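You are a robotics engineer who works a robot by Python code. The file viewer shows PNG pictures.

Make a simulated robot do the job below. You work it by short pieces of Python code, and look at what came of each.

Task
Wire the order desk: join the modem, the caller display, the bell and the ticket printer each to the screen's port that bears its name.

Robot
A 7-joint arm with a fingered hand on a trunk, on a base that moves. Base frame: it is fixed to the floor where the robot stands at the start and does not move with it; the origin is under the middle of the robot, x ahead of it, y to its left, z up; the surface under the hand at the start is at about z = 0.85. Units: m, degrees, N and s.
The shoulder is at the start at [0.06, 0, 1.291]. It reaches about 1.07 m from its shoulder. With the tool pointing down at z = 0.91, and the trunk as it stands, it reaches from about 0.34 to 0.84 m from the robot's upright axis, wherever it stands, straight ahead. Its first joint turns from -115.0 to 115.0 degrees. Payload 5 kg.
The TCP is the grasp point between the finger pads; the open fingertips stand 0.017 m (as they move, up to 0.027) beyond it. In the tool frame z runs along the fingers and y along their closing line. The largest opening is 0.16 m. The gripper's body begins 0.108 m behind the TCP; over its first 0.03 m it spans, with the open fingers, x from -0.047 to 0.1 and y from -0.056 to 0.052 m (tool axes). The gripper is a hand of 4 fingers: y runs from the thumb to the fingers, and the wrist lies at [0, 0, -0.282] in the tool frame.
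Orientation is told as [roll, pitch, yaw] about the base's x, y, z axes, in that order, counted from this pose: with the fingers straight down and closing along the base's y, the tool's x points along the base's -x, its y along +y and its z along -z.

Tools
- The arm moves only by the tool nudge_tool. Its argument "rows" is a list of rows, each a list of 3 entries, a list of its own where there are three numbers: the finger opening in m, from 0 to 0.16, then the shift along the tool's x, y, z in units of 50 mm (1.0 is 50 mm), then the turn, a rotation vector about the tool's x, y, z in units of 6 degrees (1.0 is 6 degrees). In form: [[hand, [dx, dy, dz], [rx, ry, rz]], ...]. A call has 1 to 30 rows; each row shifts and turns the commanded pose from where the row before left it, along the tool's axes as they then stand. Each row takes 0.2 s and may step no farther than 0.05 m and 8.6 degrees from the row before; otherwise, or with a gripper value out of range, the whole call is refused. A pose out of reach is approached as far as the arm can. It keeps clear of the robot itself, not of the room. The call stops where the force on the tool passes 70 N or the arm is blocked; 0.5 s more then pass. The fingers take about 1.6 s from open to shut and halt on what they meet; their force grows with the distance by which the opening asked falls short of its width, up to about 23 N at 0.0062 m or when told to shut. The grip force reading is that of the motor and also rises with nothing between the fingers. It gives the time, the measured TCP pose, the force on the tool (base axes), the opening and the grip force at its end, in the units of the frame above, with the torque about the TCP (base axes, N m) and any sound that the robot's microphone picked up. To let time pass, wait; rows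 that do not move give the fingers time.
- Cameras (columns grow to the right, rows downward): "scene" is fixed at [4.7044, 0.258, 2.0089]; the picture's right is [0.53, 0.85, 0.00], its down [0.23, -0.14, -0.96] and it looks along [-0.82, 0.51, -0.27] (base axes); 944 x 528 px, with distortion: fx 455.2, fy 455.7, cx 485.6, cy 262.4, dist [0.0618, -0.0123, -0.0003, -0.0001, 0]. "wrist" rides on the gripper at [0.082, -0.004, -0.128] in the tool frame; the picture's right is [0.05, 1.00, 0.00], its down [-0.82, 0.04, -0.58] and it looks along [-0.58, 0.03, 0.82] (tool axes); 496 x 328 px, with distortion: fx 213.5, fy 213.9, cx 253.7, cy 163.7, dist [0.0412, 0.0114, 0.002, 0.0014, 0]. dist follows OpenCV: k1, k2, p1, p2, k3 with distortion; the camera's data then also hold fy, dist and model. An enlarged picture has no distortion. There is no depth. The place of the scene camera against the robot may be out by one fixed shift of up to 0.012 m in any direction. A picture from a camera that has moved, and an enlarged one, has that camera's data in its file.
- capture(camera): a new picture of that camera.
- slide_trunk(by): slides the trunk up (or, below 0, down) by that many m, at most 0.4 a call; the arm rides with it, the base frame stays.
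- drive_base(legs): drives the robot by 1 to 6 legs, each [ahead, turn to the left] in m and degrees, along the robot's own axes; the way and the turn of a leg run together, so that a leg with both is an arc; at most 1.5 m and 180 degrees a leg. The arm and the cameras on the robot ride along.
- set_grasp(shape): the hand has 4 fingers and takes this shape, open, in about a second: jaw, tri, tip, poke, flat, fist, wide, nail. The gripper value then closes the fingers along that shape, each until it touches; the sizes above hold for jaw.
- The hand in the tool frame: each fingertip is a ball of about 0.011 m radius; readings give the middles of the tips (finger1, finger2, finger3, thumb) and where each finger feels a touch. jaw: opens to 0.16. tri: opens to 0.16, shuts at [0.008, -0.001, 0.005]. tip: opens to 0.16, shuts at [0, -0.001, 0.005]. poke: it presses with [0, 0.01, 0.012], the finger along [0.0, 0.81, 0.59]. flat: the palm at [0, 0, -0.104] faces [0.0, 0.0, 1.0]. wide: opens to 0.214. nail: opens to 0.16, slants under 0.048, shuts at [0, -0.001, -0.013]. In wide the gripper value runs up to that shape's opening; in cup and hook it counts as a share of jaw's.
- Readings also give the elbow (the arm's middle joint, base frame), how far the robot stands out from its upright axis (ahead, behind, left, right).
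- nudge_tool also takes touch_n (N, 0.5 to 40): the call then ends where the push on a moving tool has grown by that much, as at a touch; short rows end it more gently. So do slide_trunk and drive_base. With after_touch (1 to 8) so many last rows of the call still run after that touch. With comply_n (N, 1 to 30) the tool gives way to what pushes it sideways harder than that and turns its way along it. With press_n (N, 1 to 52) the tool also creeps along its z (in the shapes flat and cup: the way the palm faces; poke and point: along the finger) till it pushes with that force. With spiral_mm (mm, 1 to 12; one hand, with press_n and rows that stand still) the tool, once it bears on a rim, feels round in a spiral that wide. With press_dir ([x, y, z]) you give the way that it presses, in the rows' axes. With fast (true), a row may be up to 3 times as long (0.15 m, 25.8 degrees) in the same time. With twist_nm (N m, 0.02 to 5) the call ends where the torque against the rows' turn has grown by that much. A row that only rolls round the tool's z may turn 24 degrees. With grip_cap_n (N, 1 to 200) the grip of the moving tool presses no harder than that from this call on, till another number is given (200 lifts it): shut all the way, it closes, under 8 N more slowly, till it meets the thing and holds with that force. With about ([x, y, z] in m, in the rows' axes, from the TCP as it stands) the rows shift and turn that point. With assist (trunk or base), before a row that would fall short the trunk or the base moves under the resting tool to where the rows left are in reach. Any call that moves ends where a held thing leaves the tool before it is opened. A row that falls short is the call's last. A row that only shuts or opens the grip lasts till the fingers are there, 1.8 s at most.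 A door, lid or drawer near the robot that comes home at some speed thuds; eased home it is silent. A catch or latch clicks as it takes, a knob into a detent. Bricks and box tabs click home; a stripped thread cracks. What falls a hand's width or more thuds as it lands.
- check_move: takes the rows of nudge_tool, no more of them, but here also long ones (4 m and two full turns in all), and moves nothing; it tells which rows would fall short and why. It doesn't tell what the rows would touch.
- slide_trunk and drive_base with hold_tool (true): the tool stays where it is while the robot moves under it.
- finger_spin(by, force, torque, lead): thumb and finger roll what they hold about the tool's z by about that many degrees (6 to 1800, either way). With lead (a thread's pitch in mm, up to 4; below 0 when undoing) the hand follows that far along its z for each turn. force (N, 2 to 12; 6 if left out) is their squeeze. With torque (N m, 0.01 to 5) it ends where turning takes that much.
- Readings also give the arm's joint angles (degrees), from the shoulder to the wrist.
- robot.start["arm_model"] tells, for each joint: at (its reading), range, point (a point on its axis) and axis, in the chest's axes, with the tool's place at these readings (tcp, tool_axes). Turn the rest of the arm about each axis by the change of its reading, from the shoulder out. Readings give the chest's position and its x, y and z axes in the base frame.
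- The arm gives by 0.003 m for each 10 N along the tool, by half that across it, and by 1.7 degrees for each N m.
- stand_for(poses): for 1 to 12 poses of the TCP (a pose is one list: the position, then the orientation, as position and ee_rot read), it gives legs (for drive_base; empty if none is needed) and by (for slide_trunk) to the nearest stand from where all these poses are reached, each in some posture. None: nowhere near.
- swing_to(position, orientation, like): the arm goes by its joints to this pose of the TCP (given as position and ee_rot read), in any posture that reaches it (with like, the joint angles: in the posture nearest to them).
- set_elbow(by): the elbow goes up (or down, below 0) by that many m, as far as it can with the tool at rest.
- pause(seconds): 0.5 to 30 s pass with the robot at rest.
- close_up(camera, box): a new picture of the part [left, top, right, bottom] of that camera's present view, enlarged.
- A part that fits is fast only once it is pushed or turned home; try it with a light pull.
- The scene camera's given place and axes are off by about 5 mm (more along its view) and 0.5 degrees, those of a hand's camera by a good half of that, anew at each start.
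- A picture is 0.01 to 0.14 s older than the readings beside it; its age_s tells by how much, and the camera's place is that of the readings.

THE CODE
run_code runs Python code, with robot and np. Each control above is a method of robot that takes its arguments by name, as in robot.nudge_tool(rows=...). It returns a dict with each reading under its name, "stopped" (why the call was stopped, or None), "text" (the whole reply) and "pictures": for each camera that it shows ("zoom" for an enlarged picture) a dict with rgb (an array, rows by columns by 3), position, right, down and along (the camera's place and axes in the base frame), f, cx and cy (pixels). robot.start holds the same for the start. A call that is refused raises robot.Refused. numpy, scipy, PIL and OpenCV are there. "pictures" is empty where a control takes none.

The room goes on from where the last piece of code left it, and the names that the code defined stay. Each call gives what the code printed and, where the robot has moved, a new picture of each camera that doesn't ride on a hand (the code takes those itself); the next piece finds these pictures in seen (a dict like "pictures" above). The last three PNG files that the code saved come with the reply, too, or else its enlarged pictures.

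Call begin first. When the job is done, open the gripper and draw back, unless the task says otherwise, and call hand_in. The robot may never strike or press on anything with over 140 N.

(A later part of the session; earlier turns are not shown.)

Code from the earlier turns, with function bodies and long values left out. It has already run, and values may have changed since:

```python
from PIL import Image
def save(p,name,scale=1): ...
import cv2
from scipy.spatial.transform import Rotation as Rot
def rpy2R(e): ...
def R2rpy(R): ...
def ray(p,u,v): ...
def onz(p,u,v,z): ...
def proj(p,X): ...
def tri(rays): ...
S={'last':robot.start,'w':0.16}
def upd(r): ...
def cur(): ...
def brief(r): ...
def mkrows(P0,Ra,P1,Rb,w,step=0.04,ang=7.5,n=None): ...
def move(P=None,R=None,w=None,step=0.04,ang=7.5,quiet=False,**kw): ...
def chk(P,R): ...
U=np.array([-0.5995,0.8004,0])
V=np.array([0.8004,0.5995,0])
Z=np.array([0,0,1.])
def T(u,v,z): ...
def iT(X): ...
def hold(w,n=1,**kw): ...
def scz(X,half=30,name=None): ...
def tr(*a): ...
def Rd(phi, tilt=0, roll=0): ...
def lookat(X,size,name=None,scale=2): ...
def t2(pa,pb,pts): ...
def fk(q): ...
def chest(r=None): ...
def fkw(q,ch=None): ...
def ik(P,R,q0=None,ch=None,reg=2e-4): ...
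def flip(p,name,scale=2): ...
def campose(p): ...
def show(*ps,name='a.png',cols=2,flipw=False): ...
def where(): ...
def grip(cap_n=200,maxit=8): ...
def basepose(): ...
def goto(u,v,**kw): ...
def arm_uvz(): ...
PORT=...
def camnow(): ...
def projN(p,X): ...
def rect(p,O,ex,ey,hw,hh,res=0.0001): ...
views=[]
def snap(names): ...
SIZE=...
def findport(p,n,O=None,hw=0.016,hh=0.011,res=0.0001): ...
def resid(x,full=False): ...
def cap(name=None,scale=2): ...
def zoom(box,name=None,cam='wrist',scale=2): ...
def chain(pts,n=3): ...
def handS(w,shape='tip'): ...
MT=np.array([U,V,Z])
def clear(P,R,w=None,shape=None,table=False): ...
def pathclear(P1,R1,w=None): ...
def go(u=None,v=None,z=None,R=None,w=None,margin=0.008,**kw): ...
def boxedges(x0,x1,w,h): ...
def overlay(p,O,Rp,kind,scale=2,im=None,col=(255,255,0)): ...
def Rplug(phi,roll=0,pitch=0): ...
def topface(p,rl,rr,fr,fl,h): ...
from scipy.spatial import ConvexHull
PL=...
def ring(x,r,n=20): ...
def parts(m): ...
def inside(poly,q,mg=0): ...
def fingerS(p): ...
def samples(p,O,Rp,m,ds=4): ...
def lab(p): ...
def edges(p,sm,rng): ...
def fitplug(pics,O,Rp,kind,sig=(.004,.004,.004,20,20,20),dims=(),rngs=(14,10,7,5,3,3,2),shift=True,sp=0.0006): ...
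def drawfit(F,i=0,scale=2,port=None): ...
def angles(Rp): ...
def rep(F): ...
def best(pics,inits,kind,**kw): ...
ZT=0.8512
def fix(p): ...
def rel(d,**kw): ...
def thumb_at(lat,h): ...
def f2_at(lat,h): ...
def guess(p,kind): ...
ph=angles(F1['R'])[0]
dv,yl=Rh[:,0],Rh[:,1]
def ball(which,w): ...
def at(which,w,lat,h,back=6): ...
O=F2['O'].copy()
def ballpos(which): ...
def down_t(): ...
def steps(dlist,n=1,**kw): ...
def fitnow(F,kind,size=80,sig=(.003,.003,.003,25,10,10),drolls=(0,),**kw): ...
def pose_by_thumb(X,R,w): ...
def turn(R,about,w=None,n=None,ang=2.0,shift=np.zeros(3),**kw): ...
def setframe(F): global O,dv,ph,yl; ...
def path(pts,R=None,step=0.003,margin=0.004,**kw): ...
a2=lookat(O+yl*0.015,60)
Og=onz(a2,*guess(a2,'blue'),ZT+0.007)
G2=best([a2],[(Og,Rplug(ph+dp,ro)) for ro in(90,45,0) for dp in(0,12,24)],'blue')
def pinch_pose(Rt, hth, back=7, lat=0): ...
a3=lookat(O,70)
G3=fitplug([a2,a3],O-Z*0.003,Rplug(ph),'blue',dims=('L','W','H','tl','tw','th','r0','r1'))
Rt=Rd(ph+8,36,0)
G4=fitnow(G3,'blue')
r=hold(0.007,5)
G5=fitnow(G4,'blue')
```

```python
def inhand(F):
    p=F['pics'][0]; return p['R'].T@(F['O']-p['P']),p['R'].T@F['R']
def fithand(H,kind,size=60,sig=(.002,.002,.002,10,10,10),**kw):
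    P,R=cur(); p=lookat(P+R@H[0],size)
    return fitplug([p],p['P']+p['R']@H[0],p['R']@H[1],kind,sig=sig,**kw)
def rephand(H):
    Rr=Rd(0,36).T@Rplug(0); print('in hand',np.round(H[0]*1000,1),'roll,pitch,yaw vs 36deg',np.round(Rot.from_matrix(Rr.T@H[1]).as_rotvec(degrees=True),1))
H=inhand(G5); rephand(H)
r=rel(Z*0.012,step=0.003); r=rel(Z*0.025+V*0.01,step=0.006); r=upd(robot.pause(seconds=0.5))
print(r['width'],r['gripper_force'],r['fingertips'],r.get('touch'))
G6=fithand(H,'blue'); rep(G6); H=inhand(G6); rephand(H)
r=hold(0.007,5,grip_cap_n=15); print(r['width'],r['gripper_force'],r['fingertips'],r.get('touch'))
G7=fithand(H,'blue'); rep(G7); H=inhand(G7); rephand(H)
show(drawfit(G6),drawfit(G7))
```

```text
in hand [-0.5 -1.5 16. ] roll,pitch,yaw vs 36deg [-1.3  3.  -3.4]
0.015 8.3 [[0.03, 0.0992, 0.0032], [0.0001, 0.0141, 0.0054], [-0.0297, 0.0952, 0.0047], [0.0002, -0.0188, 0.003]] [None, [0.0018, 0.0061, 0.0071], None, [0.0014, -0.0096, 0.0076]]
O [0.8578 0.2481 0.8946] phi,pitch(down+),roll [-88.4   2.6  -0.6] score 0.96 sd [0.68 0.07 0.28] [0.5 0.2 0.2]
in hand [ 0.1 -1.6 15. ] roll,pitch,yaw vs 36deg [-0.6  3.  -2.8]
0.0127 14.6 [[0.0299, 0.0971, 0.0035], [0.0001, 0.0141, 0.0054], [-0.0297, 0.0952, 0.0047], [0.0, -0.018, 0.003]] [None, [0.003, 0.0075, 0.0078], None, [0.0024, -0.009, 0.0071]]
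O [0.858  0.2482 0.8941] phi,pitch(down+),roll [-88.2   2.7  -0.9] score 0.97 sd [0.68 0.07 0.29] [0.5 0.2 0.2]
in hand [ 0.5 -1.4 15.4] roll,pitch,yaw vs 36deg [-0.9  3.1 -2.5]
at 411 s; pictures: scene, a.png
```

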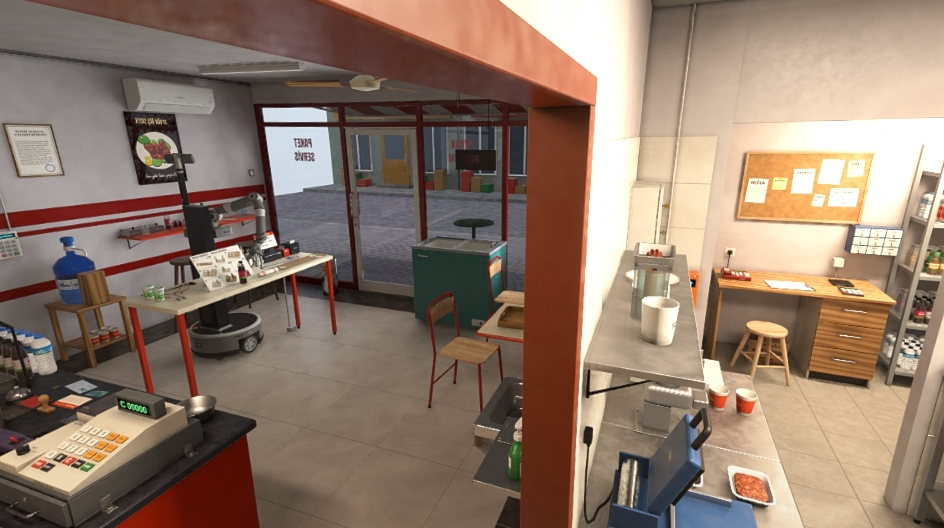

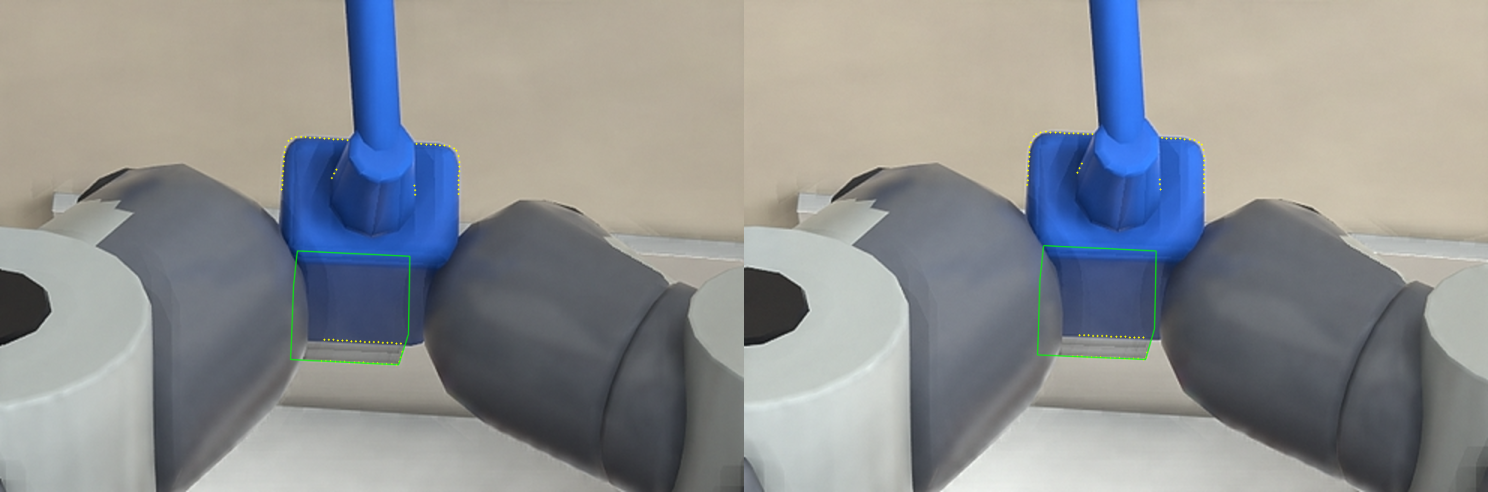

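```python
r=hold(0.007,3,grip_cap_n=11)
_handS0=handS
def handS(w,shape='tip'):
    d=_handS0(w,shape)
    if shape=='tip' and S['last']['gripper_force']>2:
        for k,x in(('f1',.03),('f3',-.03)): d[k]=np.array(chain([(x,.096,.004,.011),(x,.08,-.025,.012),(x,.06,-.058,.013),(x,.03,-.11,.013)]))
    return d
def tipof(O_,R_,kind): m=PL[kind]; return O_+R_[:,0]*(m['L']/2+m['tl'])
def toolfor(H,kind,tip,Rp):
    R=Rp@H[1].T; return tip-R@tipof(H[0],H[1],kind),R
def gotip(H,kind,port,dist,dz=0,du=0,yaw=0,pitch=0,**kw):
    P,R=toolfor(H,kind,T(*PORT[port])+V*dist+Z*dz+U*du,Rplug(-180+yaw,0,pitch)); return go(*iT(P),R,**kw)
go(0.93,0.26,0.93,Rd(-130,36),step=0.02,ang=5)
gotip(H,'blue','modem',0.045,dz=0.02,step=0.02,ang=5)
gotip(H,'blue','modem',0.025,step=0.01)
def measure(H,kind,port,size=66,draw=True):
    r=upd(robot.pause(seconds=0.5)); P,R=cur()
    p=lookat((P+R@H[0]+T(*PORT[port]))/2,size)
    F=fitplug([p],p['P']+p['R']@H[0],p['R']@H[1],kind,sig=(.0012,.0012,.0012,8,8,8),rngs=(10,7,5,3,3,2))
    X,s_=findport(p,port,hw=0.012,hh=0.009); tip=tipof(F['O'],F['R'],kind); e=MT@(tip-X)
    print('port',iT(X),'%.2f'%s_,'| tip-port du,dv,dz mm',np.round(e*1000,2),'| plug',angles(F['R']),'%.2f'%F['score'],'F',r['mean force'])
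    im=drawfit(F); w_,h_=SIZE[port]; q=(projN(p,[X+U*a*w_/2000+Z*b*h_/2000 for a,b in((-1,-1),(1,-1),(1,1),(-1,1))])+.5)*2-.5
    cv2.polylines(im,[q.round().astype(np.int32)],True,(255,0,255),1,cv2.LINE_AA); F['im']=im;F['X']=X;F['tip']=tip;F['ps']=s_
    return F
SIZE.update(modem=(12.8,9.1),sM=(12.8,9.1),caller=(13.1,5.5),sC=(13.1,5.5),sP=(13.1,5.5),printer=(13.1,5.5),sB=(4.4,4.4),bell=(4.4,4.4))
M1=measure(H,'blue','modem'); rephand(inhand(M1))
show(M1['im'],cap())
```

```text
go [0.9292 0.2596 0.9293] clr 0.0269 thumb modem F [-0.4, -0.4, 1.0] J [59, 70, -41, 82, -6, 76, 13]  
go [0.9334 0.2293 0.9243] clr 0.0295 f3 sign3 F [0.0, -0.2, 0.8] J [71, 76, -43, 70, 0, 105, 29]  
go [0.9318 0.2066 0.9014] clr 0.0433 thumb modem F [1.0, 0.1, -0.4] J [71, 77, -42, 74, 2, 101, 29]  
port [0.9324 0.1488 0.891 ] 0.69 | tip-port du,dv,dz mm [ 1.26 24.2  -0.41] | plug [178.4  -3.7  -1.1] 0.35 F [-0.42, 0.04, 0.42]
in hand [ 1.9 -1.6 15.9] roll,pitch,yaw vs 36deg [-2.1 -0.1 -4.2]
at 418 s; pictures: scene, a.png
```

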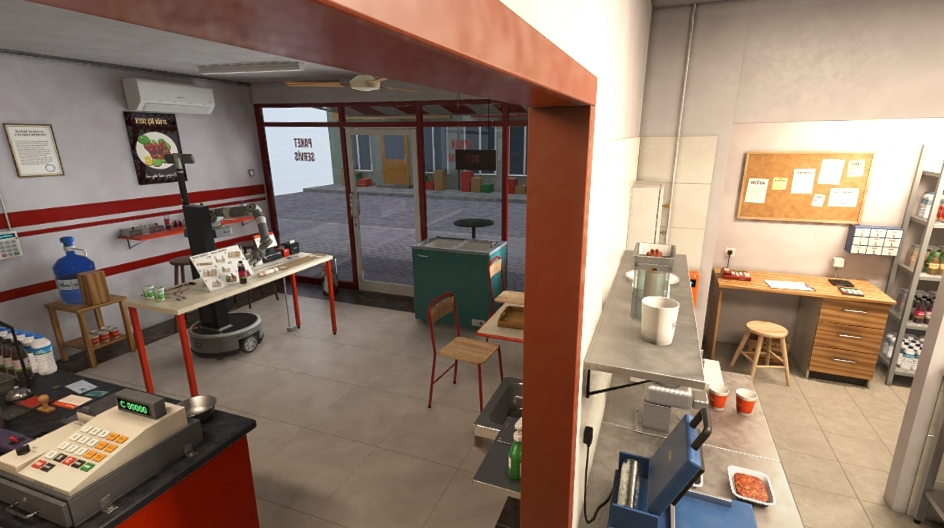

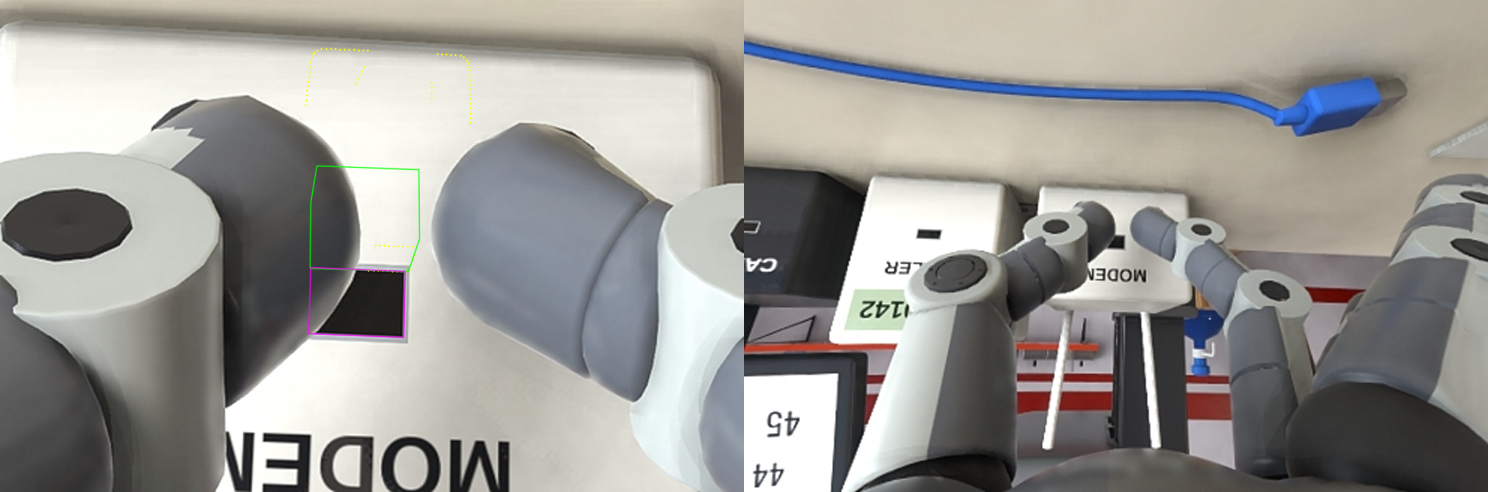

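```python
p=cap(); Og=onz(p,(1345-744)/1.5,105/1.5,ZT+0.007); print(iT(Og))
go(0.93,0.25,0.93,w=0.05)
go(0.90,0.265,0.93,Rd(-115,0))
a2=lookat(Og,70)
Og=onz(a2,*guess(a2,'blue'),ZT+0.007)
G2=best([a2],[(Og,Rplug(dp,ro)) for ro in(90,45,0,135) for dp in(-100,-80,-60)],'blue'); rep(G2)
show(drawfit(G2),cap())
```

```text
[0.8464 0.2478 0.8582]
go [0.93   0.2476 0.9315] clr 0.0419 f1 sign3 F [-0.3, -0.1, 0.6] J [74, 78, -42, 64, -4, 110, 28]  
go [0.8997 0.2674 0.9293] clr 0.0095 f3 sign3 F [-0.2, -0.3, -0.6] J [83, 49, -23, 104, 23, 39, -22]  
O [0.8521 0.2491 0.8597] phi,pitch(down+),roll [-88.9  13.6  -0.3] score 0.91 sd [0.36 0.98 0.31] [0.7 0.6 0.4]
at 422 s; pictures: scene, a.png
```

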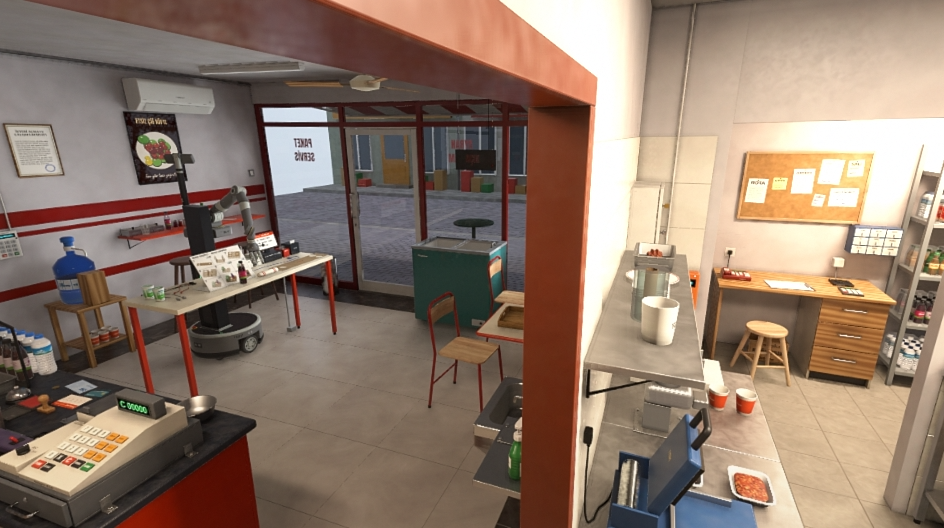

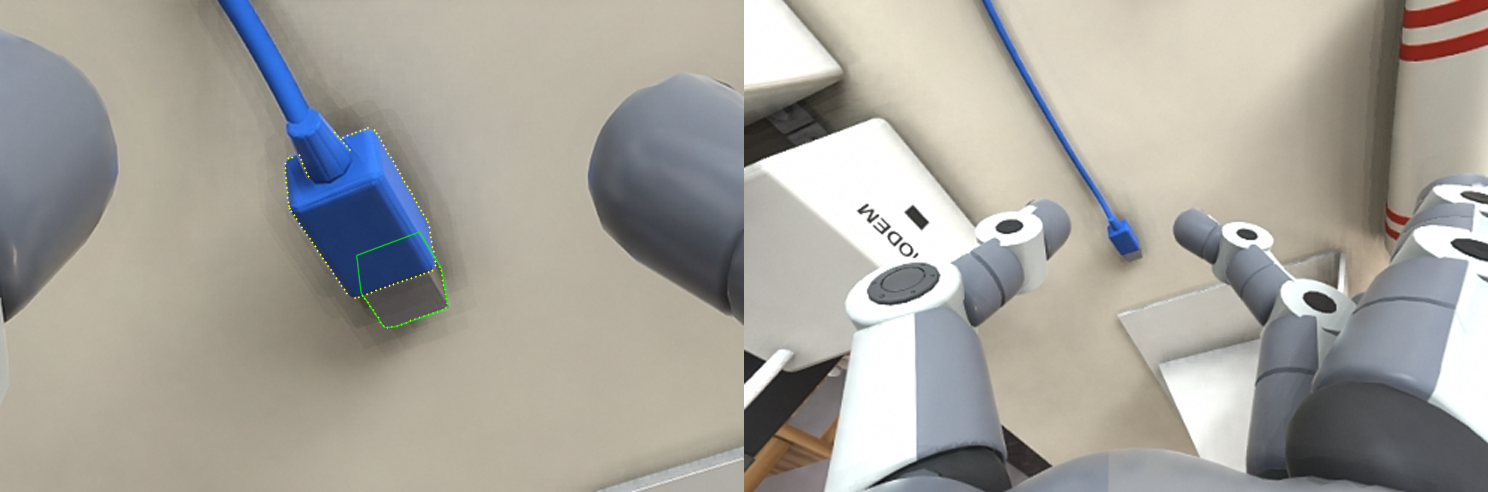

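```python
setframe(G2); Rt=Rd(ph+6,30,0)
go(*iT(pinch_pose(Rt,45)),Rt,w=0.024,margin=0.003)
a3=lookat(O,70)
G3=best([a2,a3],[(O-Z*0.002,Rplug(ph)),(O,G2['R'])],'blue'); rep(G3); print(G3['sh'])
show(drawfit(G3,0),drawfit(G3,1))
```

```text
go [0.8615 0.2488 0.901 ] clr 0.0161 thumb modem F [0.5, -0.3, 0.1] J [58, 62, -39, 110, 8, 21, -15]  
O [0.8527 0.2495 0.8611] phi,pitch(down+),roll [-89.4  13.9  -0.4] score 0.90 sd [0.54 0.43 0.49] [0.4 0.2 0.1]
[[-0.0002 -0.0001 -0.0004]
 [ 0.0002  0.0001  0.0004]]
at 423 s; pictures: scene, a.png
```

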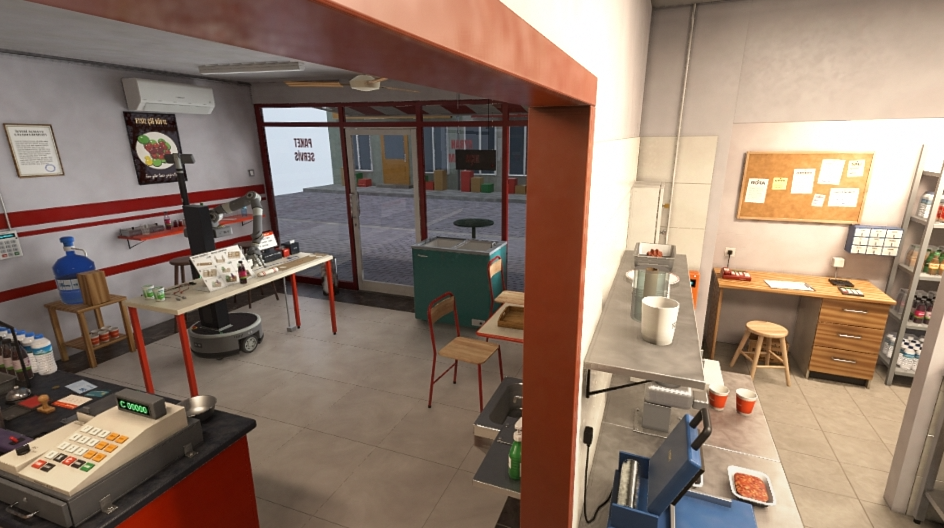

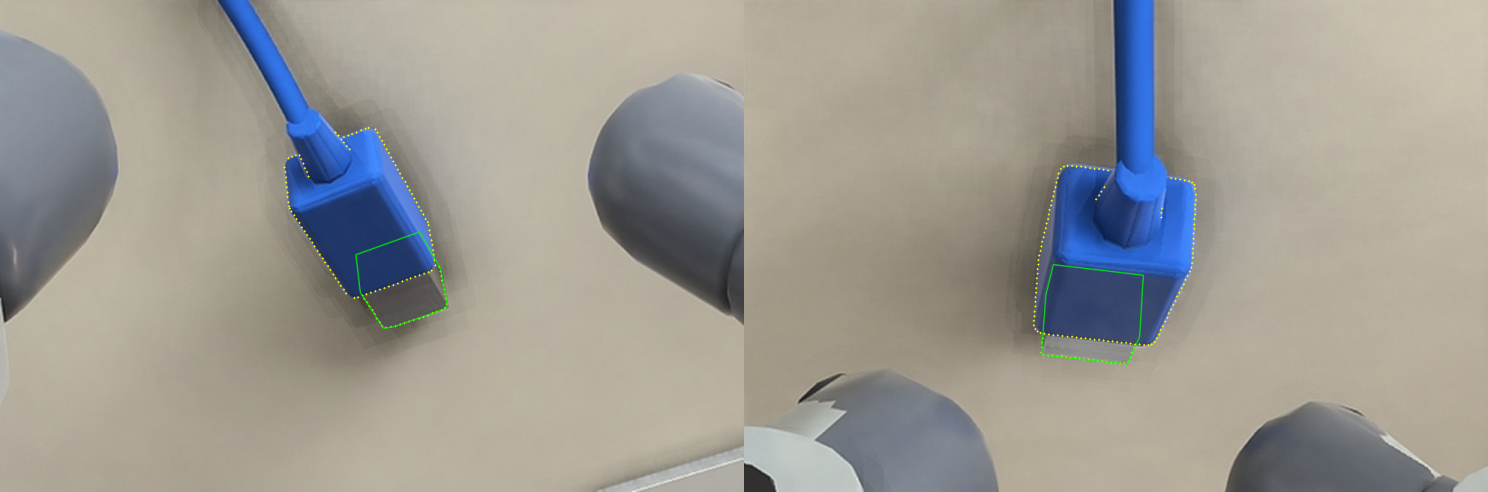

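```python
setframe(G3); Rt=Rd(ph+8,31,0)
hold(0.021,2)
go(*iT(pinch_pose(Rt,22,6.5)),Rt,margin=0.002,step=0.008)
r=path([pinch_pose(Rt,11,6.5)],step=0.001,touch_n=3,margin=0.0); print(r['stopped'],r['contact_force'],r.get('touch'),ballpos('t'),ballpos('f'))
G4=fitnow(G3,'blue'); rep(G4)
r=hold(0.010,6,grip_cap_n=10); print(r['width'],r['gripper_force'],r['fingertips'],r.get('touch'),r['contact_force'])
G5=fitnow(G4,'blue'); rep(G5); H=inhand(G5); rephand(H)
r=rel(Z*0.010,step=0.003)
for i in range(3):
    r=upd(robot.pause(seconds=3)); print(r['width'],r['gripper_force'],r.get('touch'))
    G6=fithand(H,'blue'); H=inhand(G6); rephand(H)
show(drawfit(G4),drawfit(G5),drawfit(G6))
```

```text
go [0.8629 0.2492 0.876 ] clr 0.0138 thumb modem F [0.9, -0.1, 0.5] J [57, 65, -39, 109, 10, 18, -13]  
stopped in row 8: the force on the tool changed by as much as was asked; the commanded pose now lies on the row's line, as far along as the tool got [0.0, 0.4, 0.1] None [-22.6  14.2   3.4] [20.6 13.2  8.8]
O [0.8545 0.2493 0.861 ] phi,pitch(down+),roll [-88.8  15.1   0.2] score 0.83 sd [0.84 0.14 0.23] [0.5 0.2 0.4]
0.0139 10.1 [[0.0296, 0.1078, -0.0024], [0.0002, 0.0147, 0.007], [-0.0302, 0.0975, 0.0048], [-0.0005, -0.0195, 0.0041]] [[0.0346, 0.1075, 0.0057], [0.0002, 0.0071, 0.0049], None, [-0.0015, -0.0095, 0.0044]] [0.1, 1.6, 3.9]
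O [0.859  0.2491 0.8653] phi,pitch(down+),roll [-90.6  15.6  -1.3] score 0.78 sd [1.74 0.22 0.44] [0.6 0.4 0.6]
in hand [ 1.2 -1.   6.9] roll,pitch,yaw vs 36deg [-0.4 10.5 -8.7]
0.0139 9.2 [None, [0.0006, 0.0068, 0.0053], None, [-0.0011, -0.0095, 0.0048]]
in hand [ 3.1 -0.9  3.5] roll,pitch,yaw vs 36deg [-0.6 11.3 -8.4]
0.0139 9.5 [None, [0.0014, 0.007, 0.005], None, [-0.0012, -0.009, 0.004]]
in hand [ 5.5 -0.4 -0.6] roll,pitch,yaw vs 36deg [ 0.3 12.6 -5.7]
0.0139 9.9 [None, [0.0011, 0.0076, 0.0051], None, [-0.0013, -0.0089, 0.0042]]
in hand [ 5.2 -0.4 -0. ] roll,pitch,yaw vs 36deg [-0.1 12.1 -6.1]
at 440 s; pictures: scene, a.png
```

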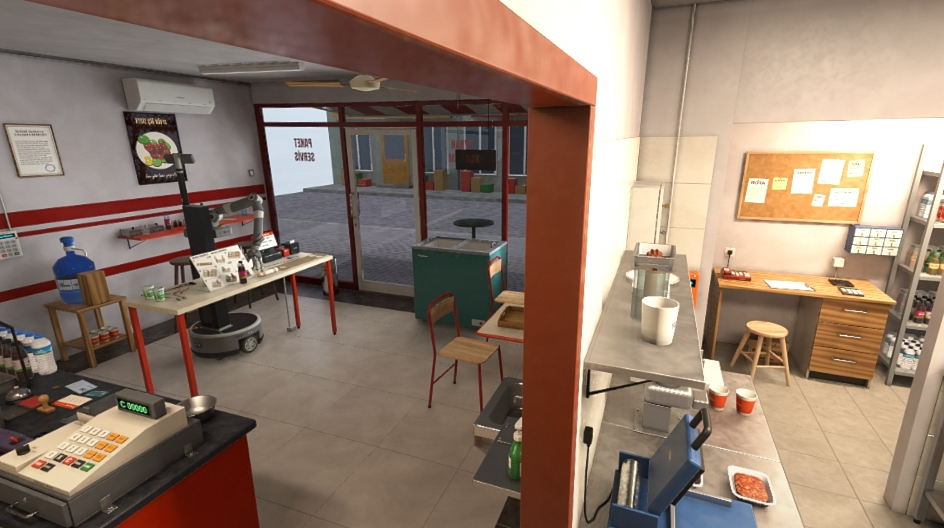

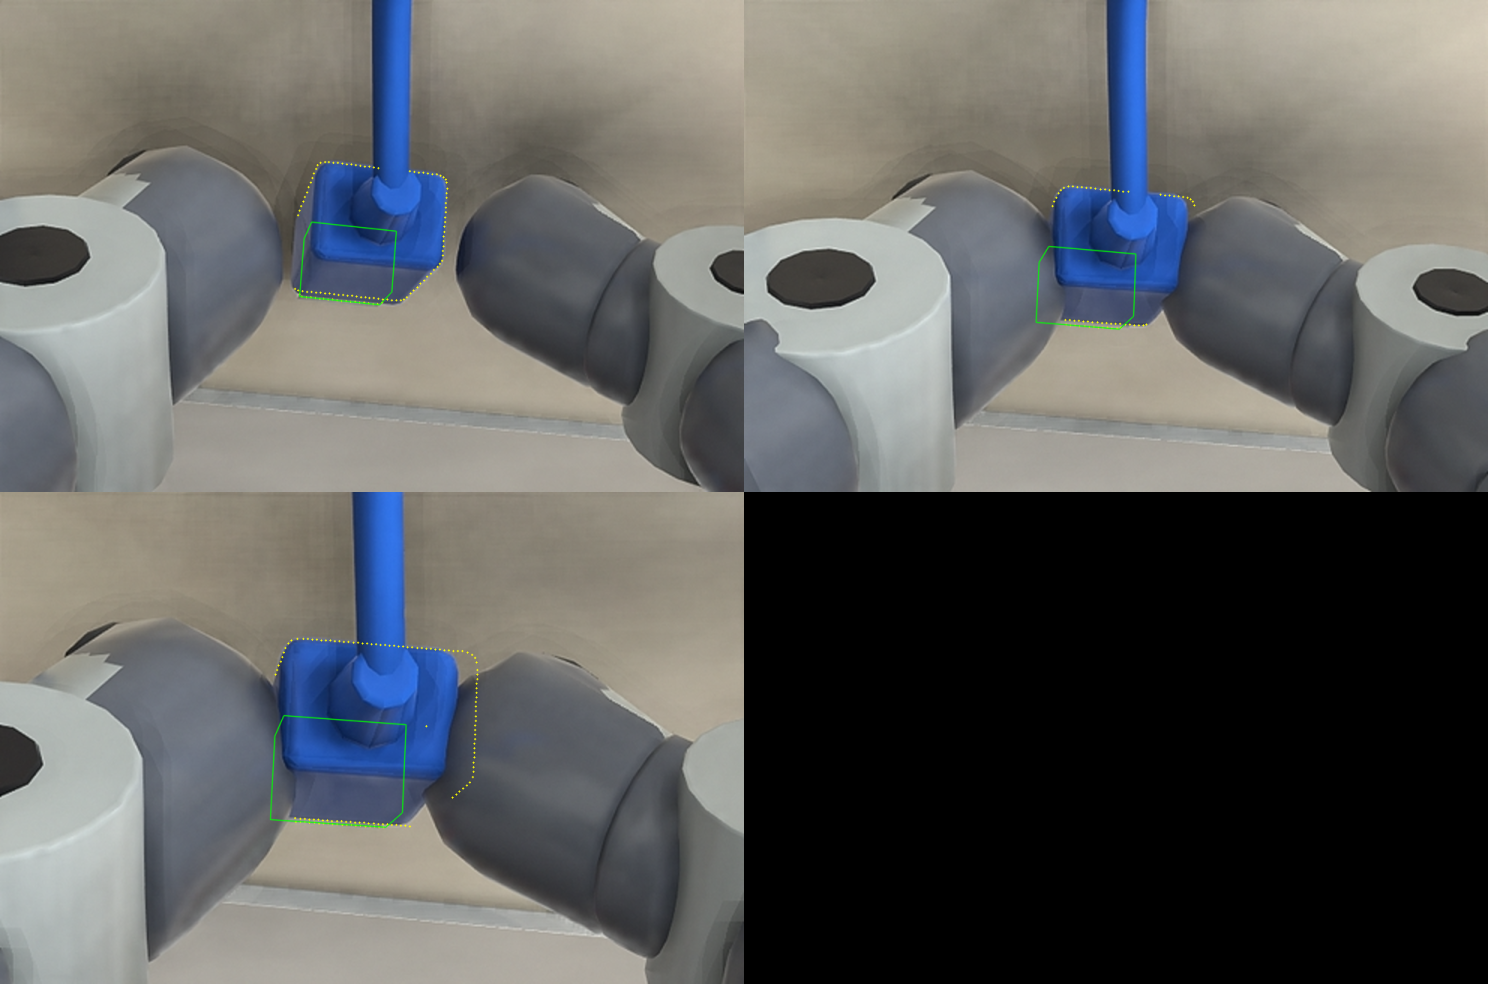

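```python
def samples(p,O,Rp,m,ds=4):
    ps=parts(m); W=[O+a@Rp.T for a in ps]; Q=[projN(p,a) for a in W]; Hs=[ConvexHull(q).vertices for q in Q]
    cl=(p['position']-O)@Rp[:,0]; order=[2,0,1] if cl<-m['L']/2 else ([1,0,2] if cl>m['L']/2 else [0,1,2]); out=[]
    FS=fingerS(p); endon=-cl/np.linalg.norm(p['position']-O)>0.75
    for oi,k in enumerate(order):
        h=Hs[k]; rows=[]; ed=list(zip(h,np.roll(h,-1)))
        if k==2 and endon: ed=[(a,b) for a,b in ed if a<20 or b<20]+[(20+i,20+(i+1)%20) for i in range(20)]
        for a,b in ed:
            d=Q[k][b]-Q[k][a]; l=np.linalg.norm(d)
            if l<1.5: continue
            if (k==1 or (k==2 and not endon)) and abs(abs(ps[k][a,0])-m['L']/2)<1e-6 and abs(abs(ps[k][b,0])-m['L']/2)<1e-6: continue
            n=max(1,int(l/ds))
            for t in (np.arange(n)+.5)/n: rows.append([k,a,b,t,*(Q[k][a]+d*t),d[1]/l,-d[0]/l,*(W[k][a]*(1-t)+W[k][b]*t)])
        if not rows: continue
        rows=np.array(rows); keep=np.ones(len(rows),bool)
        for j in order[:oi]: keep&=~inside(Q[j][Hs[j]],rows[:,4:6],2 if j==2 else 4)
        if k==2 and not endon:
            tail=projN(p,O+Rp@np.array([-m['L']/2-m['rl'],0,0])); rr=0.0042*p['f']/((O-p['position'])@p['along']); keep&=np.linalg.norm(rows[:,4:6]-tail,axis=1)>rr
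        for f in FS:
            w=rows[:,8:11]-p['position']; dist=np.linalg.norm(w,axis=1); w/=dist[:,None]; cc=f[:3]-p['position']; t=w@cc; d2=cc@cc-t*t; R_=f[3]+0.0003
            keep&=~((d2<R_**2)&(t-np.sqrt(np.maximum(R_**2-d2,0))<dist-0.0015))
        hh,ww=p['rgb'].shape[:2]; keep&=(rows[:,4]>3)&(rows[:,4]<ww-3)&(rows[:,5]>3)&(rows[:,5]<hh-3)
        out.append(rows[keep])
    return np.vstack(out)
def prior(F,p,y=-0.0012):
    h=p['R'].T@(F['O']-p['P']); Rh=p['R'].T@F['R']
    back=(np.array([0,0,0.005])-h)@Rh[:,0]; h=h+np.array([0,y-(h+Rh[:,0]*back)[1],0]); return h,Rh
H0=prior(G3,G5['pics'][0]); rephand(H0)
def fitin(p,H,kind,sig=(.0003,.001,.001,6,4,4),rngs=(12,8,5,3,3,2),**kw): return fitplug([p],p['P']+p['R']@H[0],p['R']@H[1],kind,sig=sig,rngs=rngs,**kw)
A=fitin(G5['pics'][0],H0,'blue'); rephand(inhand(A)); B=fitin(G6['pics'][0],H0,'blue'); rephand(inhand(B)); print(A['score'],B['score'],A['sd'],B['sd'])
show(drawfit(A),drawfit(B))
```

```text
in hand [-2.1 -2.2 13.7] roll,pitch,yaw vs 36deg [ 0.2  8.7 -7.6]
in hand [-2.6 -0.9 13.2] roll,pitch,yaw vs 36deg [ 1.   9.3 -6.1]
in hand [-2.6 -1.  12.9] roll,pitch,yaw vs 36deg [ 0.   8.6 -6.2]
0.7830792 0.7108953 [0.0003 0.0001 0.0001 0.0112 0.0025 0.005 ] [0.0003 0.0001 0.0001 0.0081 0.0022 0.0037]
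at 440 s; pictures: a.png
```

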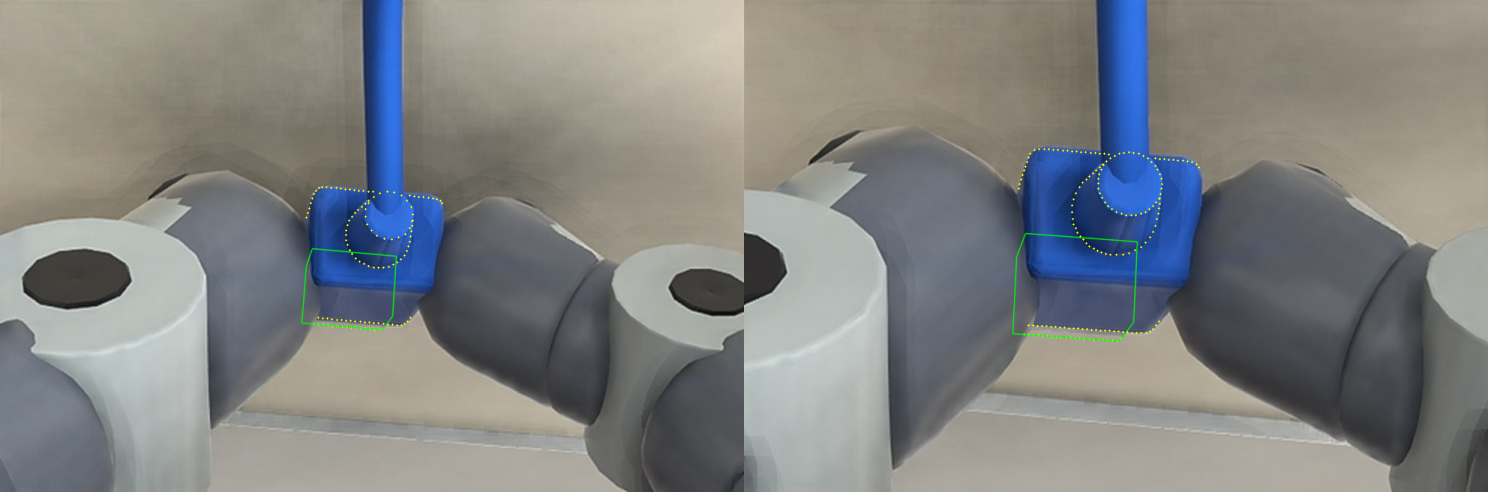

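```python
H=inhand(B)
r=rel(Z*0.03+V*0.005+U*0.01,step=0.008)
go(0.93,0.26,0.93,Rd(-130,38),step=0.015,ang=4); print(S['last']['width'])
gotip(H,'blue','modem',0.05,dz=0.015,step=0.015,ang=4)
gotip(H,'blue','modem',0.045,dz=-0.002,step=0.008)
print(clear(*cur(),table=True)[:4],S['last']['width'])
REF={}
def occl(p,F,X):
    # True where the point X (array) is hidden by fingers or plug
    sh=X.shape[:-1]; X=X.reshape(-1,3); w=X-p['position']; w/=np.linalg.norm(w,axis=1)[:,None]; o=np.zeros(len(X),bool)
    for f in fingerS(p):
        cc=f[:3]-p['position']; t=w@cc; o|=(cc@cc-t*t)<(f[3]+0.0015)**2
    q=projN(p,X); hh,ww=p['rgb'].shape[:2]; mk=np.zeros((hh,ww),'uint8')
    if F is not None:
        for a in parts(F['m']):
            qq=projN(p,F['O']+a@F['R'].T); cv2.fillConvexPoly(mk,qq[ConvexHull(qq).vertices].round().astype(np.int32),1)
        mk=cv2.dilate(mk,np.ones((5,5),'uint8'))
    o|=(q[:,0]<1)|(q[:,0]>ww-2)|(q[:,1]<1)|(q[:,1]>hh-2)
    o|=mk[np.clip(q[:,1].round().astype(int),0,hh-1),np.clip(q[:,0].round().astype(int),0,ww-1)]>0
    return o.reshape(sh)
def grid(O_,hw,hh,res):
    xs=np.arange(-hw,hw,res)+res/2; ys=np.arange(-hh,hh,res)+res/2
    return O_+xs[None,:,None]*U-ys[:,None,None]*Z
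def mkref(port,p=None,X=None):
    if p is None: p=lookat(T(*PORT[port])+Z*0.011,70)
    if X is None: X,s_=findport(p,port); print('ref',port,iT(X),round(s_,2))
    REF[port]=rect(p,X+Z*0.011,U,-Z,0.024,0.024,0.00012); return REF[port]
def track(p,F,port):
    res=0.00012; O_=T(*PORT[port])+Z*0.011
    im=rect(p,O_,U,-Z,0.018,0.018,res).astype('float32').mean(2); m=(~occl(p,F,grid(O_,0.018,0.018,res))).astype('float32')
    ref=REF[port].astype('float32').mean(2)
    g=lambda a:cv2.GaussianBlur(a,(0,0),1.2)-cv2.GaussianBlur(a,(0,0),6)
    m=cv2.erode(m,np.ones((7,7),'uint8')); a=g(im)*m; b=g(ref)
    num=cv2.matchTemplate(b,a,cv2.TM_CCORR); den=np.sqrt(np.maximum(cv2.matchTemplate(b*b,m,cv2.TM_CCORR),1e-3)*(a*a).sum()); c=num/den
    _,s_,_,(x,y)=cv2.minMaxLoc(c); cy,cx=(np.array(c.shape)-1)/2
    return T(*PORT[port])-U*(x-cx)*res+Z*(y-cy)*res,s_
def measure(H,kind,port,size=76,sig=(.0003,.001,.001,6,4,4)):
    r=upd(robot.pause(seconds=0.5)); P,R=cur()
    p=lookat((P+R@H[0]+T(*PORT[port])+Z*0.018)/2,size)
    F=fitin(p,H,kind,sig=sig,rngs=(9,6,4,3,2,2))
    X,s_=track(p,F,port); tip=tipof(F['O'],F['R'],kind); e=MT@(tip-X)
    print('port',iT(X),'%.2f'%s_,'| tip-port du,dv,dz mm',np.round(e*1000,2),'| plug',angles(F['R']),'%.2f'%F['score'],'F',np.round(MT@r['mean force'],1),'w',r['width'])
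    im=drawfit(F); w_,h_=SIZE[port]; q=(projN(p,[X+U*a*w_/2000+Z*b*h_/2000 for a,b in((-1,-1),(1,-1),(1,1),(-1,1))])+.5)*2-.5
    cv2.polylines(im,[q.round().astype(np.int32)],True,(255,0,255),1,cv2.LINE_AA); F['im']=im;F['X']=X;F['tip']=tip;F['ps']=s_;F['e']=e
    return F
tiles=[]
for n,i in dict(modem=2,caller=1,sC=0,sM=0,sP=0,sB=0).items():
    p=views[i]['z'][n]; X,s_=findport(p,n); tiles.append(mkref(n,p,X))
Image.fromarray(np.hstack(tiles)).resize((1500,250)).save('b.png')
M1=measure(H,'blue','modem'); rephand(inhand(M1)); print(iT(findport(M1['pics'][0],'modem')[0]))
show(M1['im'],cap())
```

```text
go [0.9314 0.2611 0.9307] clr 0.0315 thumb modem F [-0.2, 0.8, -1.4] J [54, 76, -50, 80, 1, 81, 6]  
0.0139
go [0.9333 0.2345 0.9124] clr 0.0372 cam wrap F [0.5, 0.7, -0.6] J [71, 85, -49, 60, -4, 118, 18]  
go [0.9318 0.2302 0.8958] clr 0.0294 cam wrap F [0.4, 0.1, 1.1] J [71, 86, -49, 60, -2, 116, 20]  
[(np.float64(0.0105), 'f1', 'table'), (np.float64(0.029), 'cam', 'wrap'), (np.float64(0.03), 'thumb', 'table'), (np.float64(0.0305), 'f2', 'table')] 0.0137
port [0.9322 0.1488 0.8908] 0.90 | tip-port du,dv,dz mm [-0.84 44.74 -1.64] | plug [-179.5   -0.    -0.2] 0.74 F [-0.  -0.1 -0. ] w 0.0137
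in hand [-2.5 -1.  12.7] roll,pitch,yaw vs 36deg [-0.5  8.7 -5.7]
[0.9322 0.1488 0.8907]
at 449 s; pictures: scene, b.png, a.png
```

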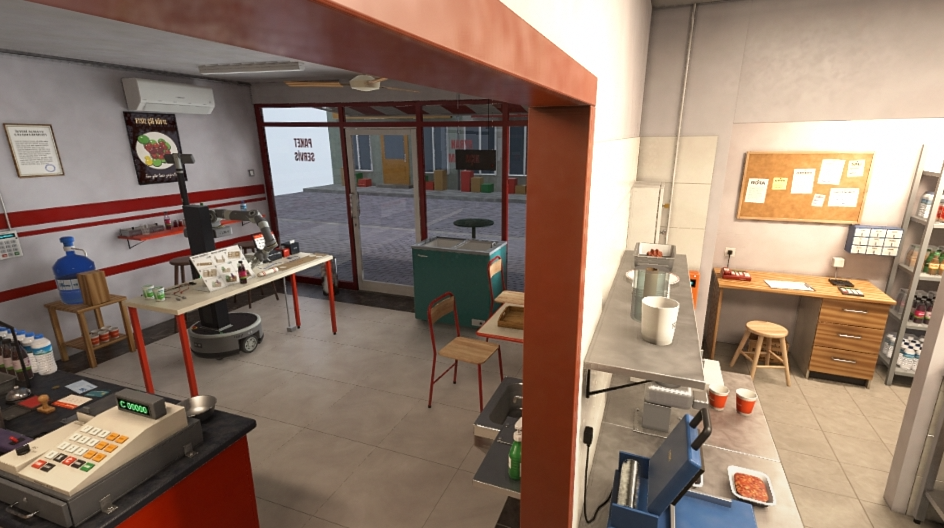

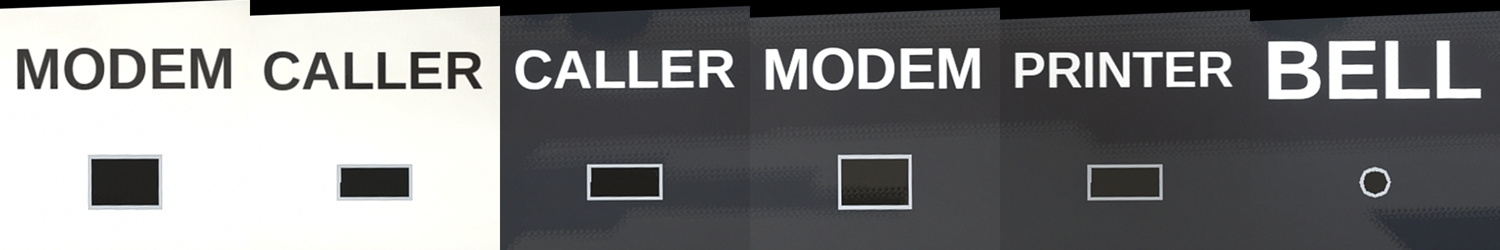

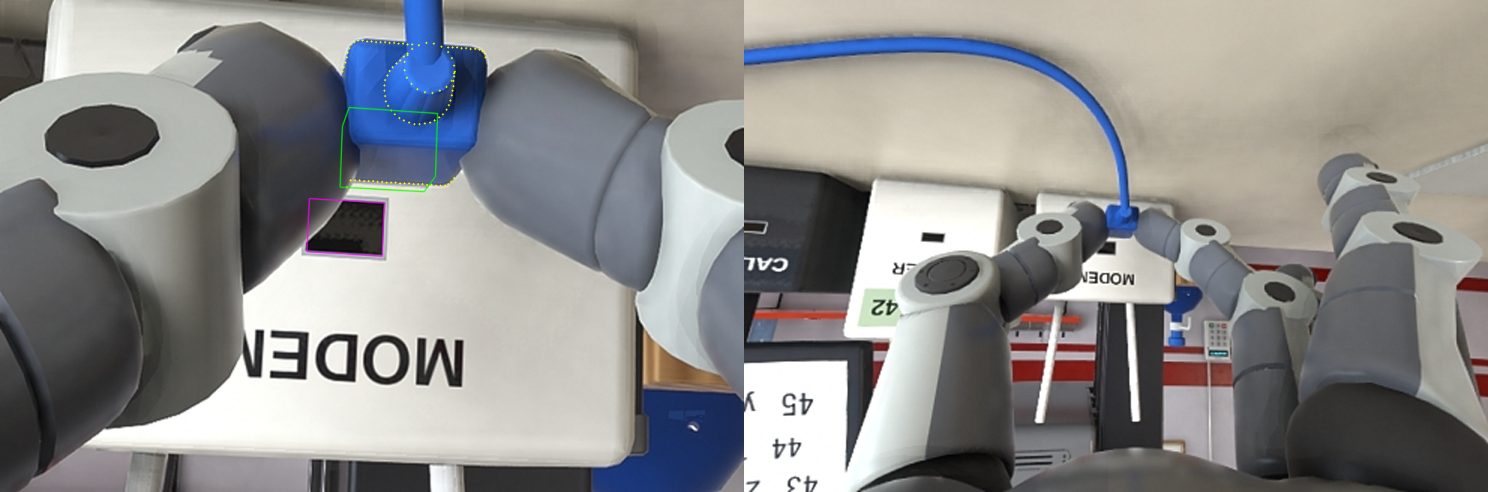

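```python
def correct(M,dist,du=0,dz=0,yaw=None,pitch=None,roll=None,gain=1,step=0.005,**kw):
    d=MT.T@((np.array([du,dist,dz])-M['e'])*np.array([gain,1,gain]))
    a=angles(M['R']); P,R=cur()
    Rn=Rplug(a[0] if yaw is None else -180+yaw,a[2] if roll is None else roll,a[1] if pitch is None else pitch)@Rplug(a[0],a[2],a[1]).T@R
    p=M['pics'][0]; ab=p['R'].T@(M['tip']-p['P']); ang=np.linalg.norm(Rot.from_matrix(R.T@Rn).as_rotvec(degrees=True))
    n=max(1,int(np.ceil(np.linalg.norm(d)/step)),int(np.ceil(ang/2)))
    r=turn(Rn,ab,n=n,shift=d,**kw)
    if r['stopped']: print('STOP',r['stopped'][:80],r['contact_force'])
    return r
correct(M1,0.012,yaw=0,pitch=0,roll=0)
M2=measure(H,'blue','modem')
correct(M2,0.004)
M3=measure(H,'blue','modem')
show(M2['im'],M3['im'])
```

```text
port [0.9327 0.1488 0.8913] 0.93 | tip-port du,dv,dz mm [-0.1  12.78 -0.62] | plug [-179.7    0.6    0.7] 0.80 F [-0.3  0.1 -0.4] w 0.0137
port [0.9321 0.1488 0.8913] 0.93 | tip-port du,dv,dz mm [ 0.13  3.14 -0.02] | plug [-179.8    0.8    0.7] 0.80 F [ 0.3 -0.1  0.2] w 0.0137
at 452 s; pictures: scene, a.png
```

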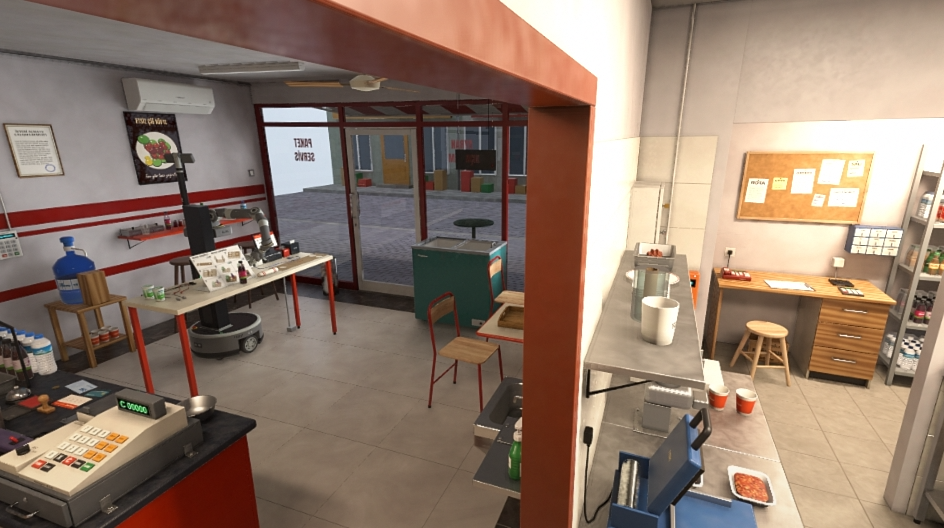

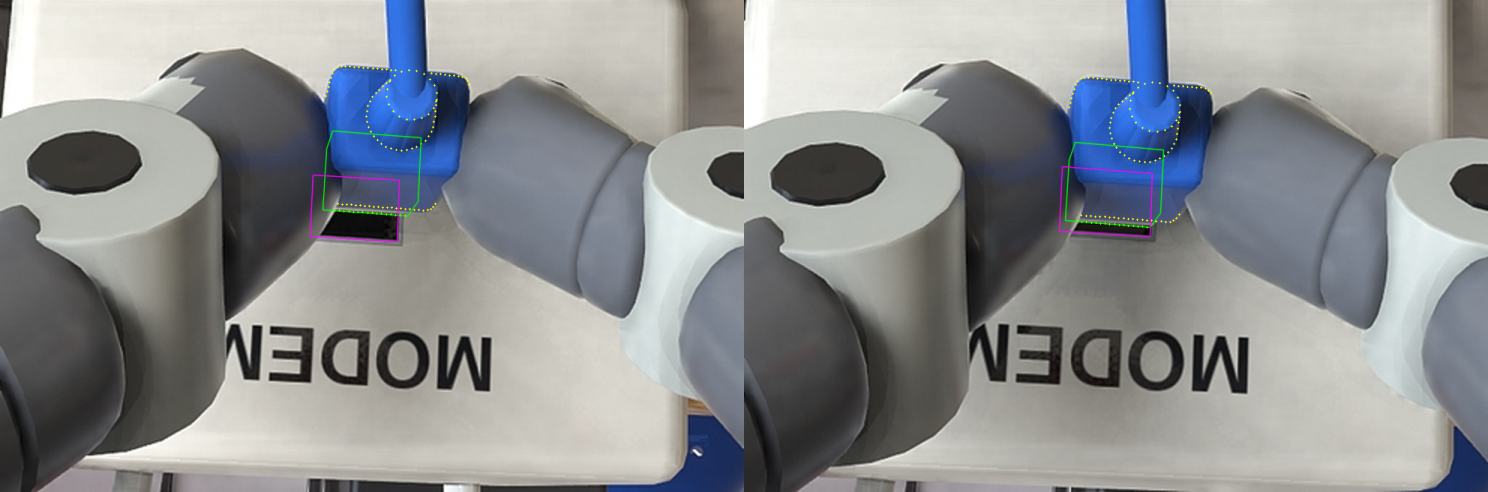

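```python
def push(mm,touch=3,per=0.001,d=None,**kw):
    n=int(np.ceil(abs(mm)/1000/per)); d=-V if d is None else d; P0=cur()[0]
    r=steps([d*mm/1000/n]*n,touch_n=touch,**kw)
    print('push',np.round(MT@(cur()[0]-P0)*1000,1),'F',np.round(MT@r['contact_force'],1),(r['stopped'] or '')[:40],'| sound:',[l for l in r['text'].split('\n') if 'sound' in l or 'heard' in l or 'click' in l]); return r
r=push(10,3)
M4=measure(H,'blue','modem')
show(M4['im'],scz(T(0.93,0.17,0.89),10))
```

```text
push [ 0.8 -9.  -1. ] F [-0.1 -0.1  0.1] stopped in row 10: the force on the tool | sound: []
port [0.9319 0.1488 0.8913] 0.93 | tip-port du,dv,dz mm [ 0.11 -4.92 -0.2 ] | plug [-179.3    0.7    0.4] 0.77 F [-0.2  0.4 -0. ] w 0.0137
at 455 s; pictures: scene, a.png
```

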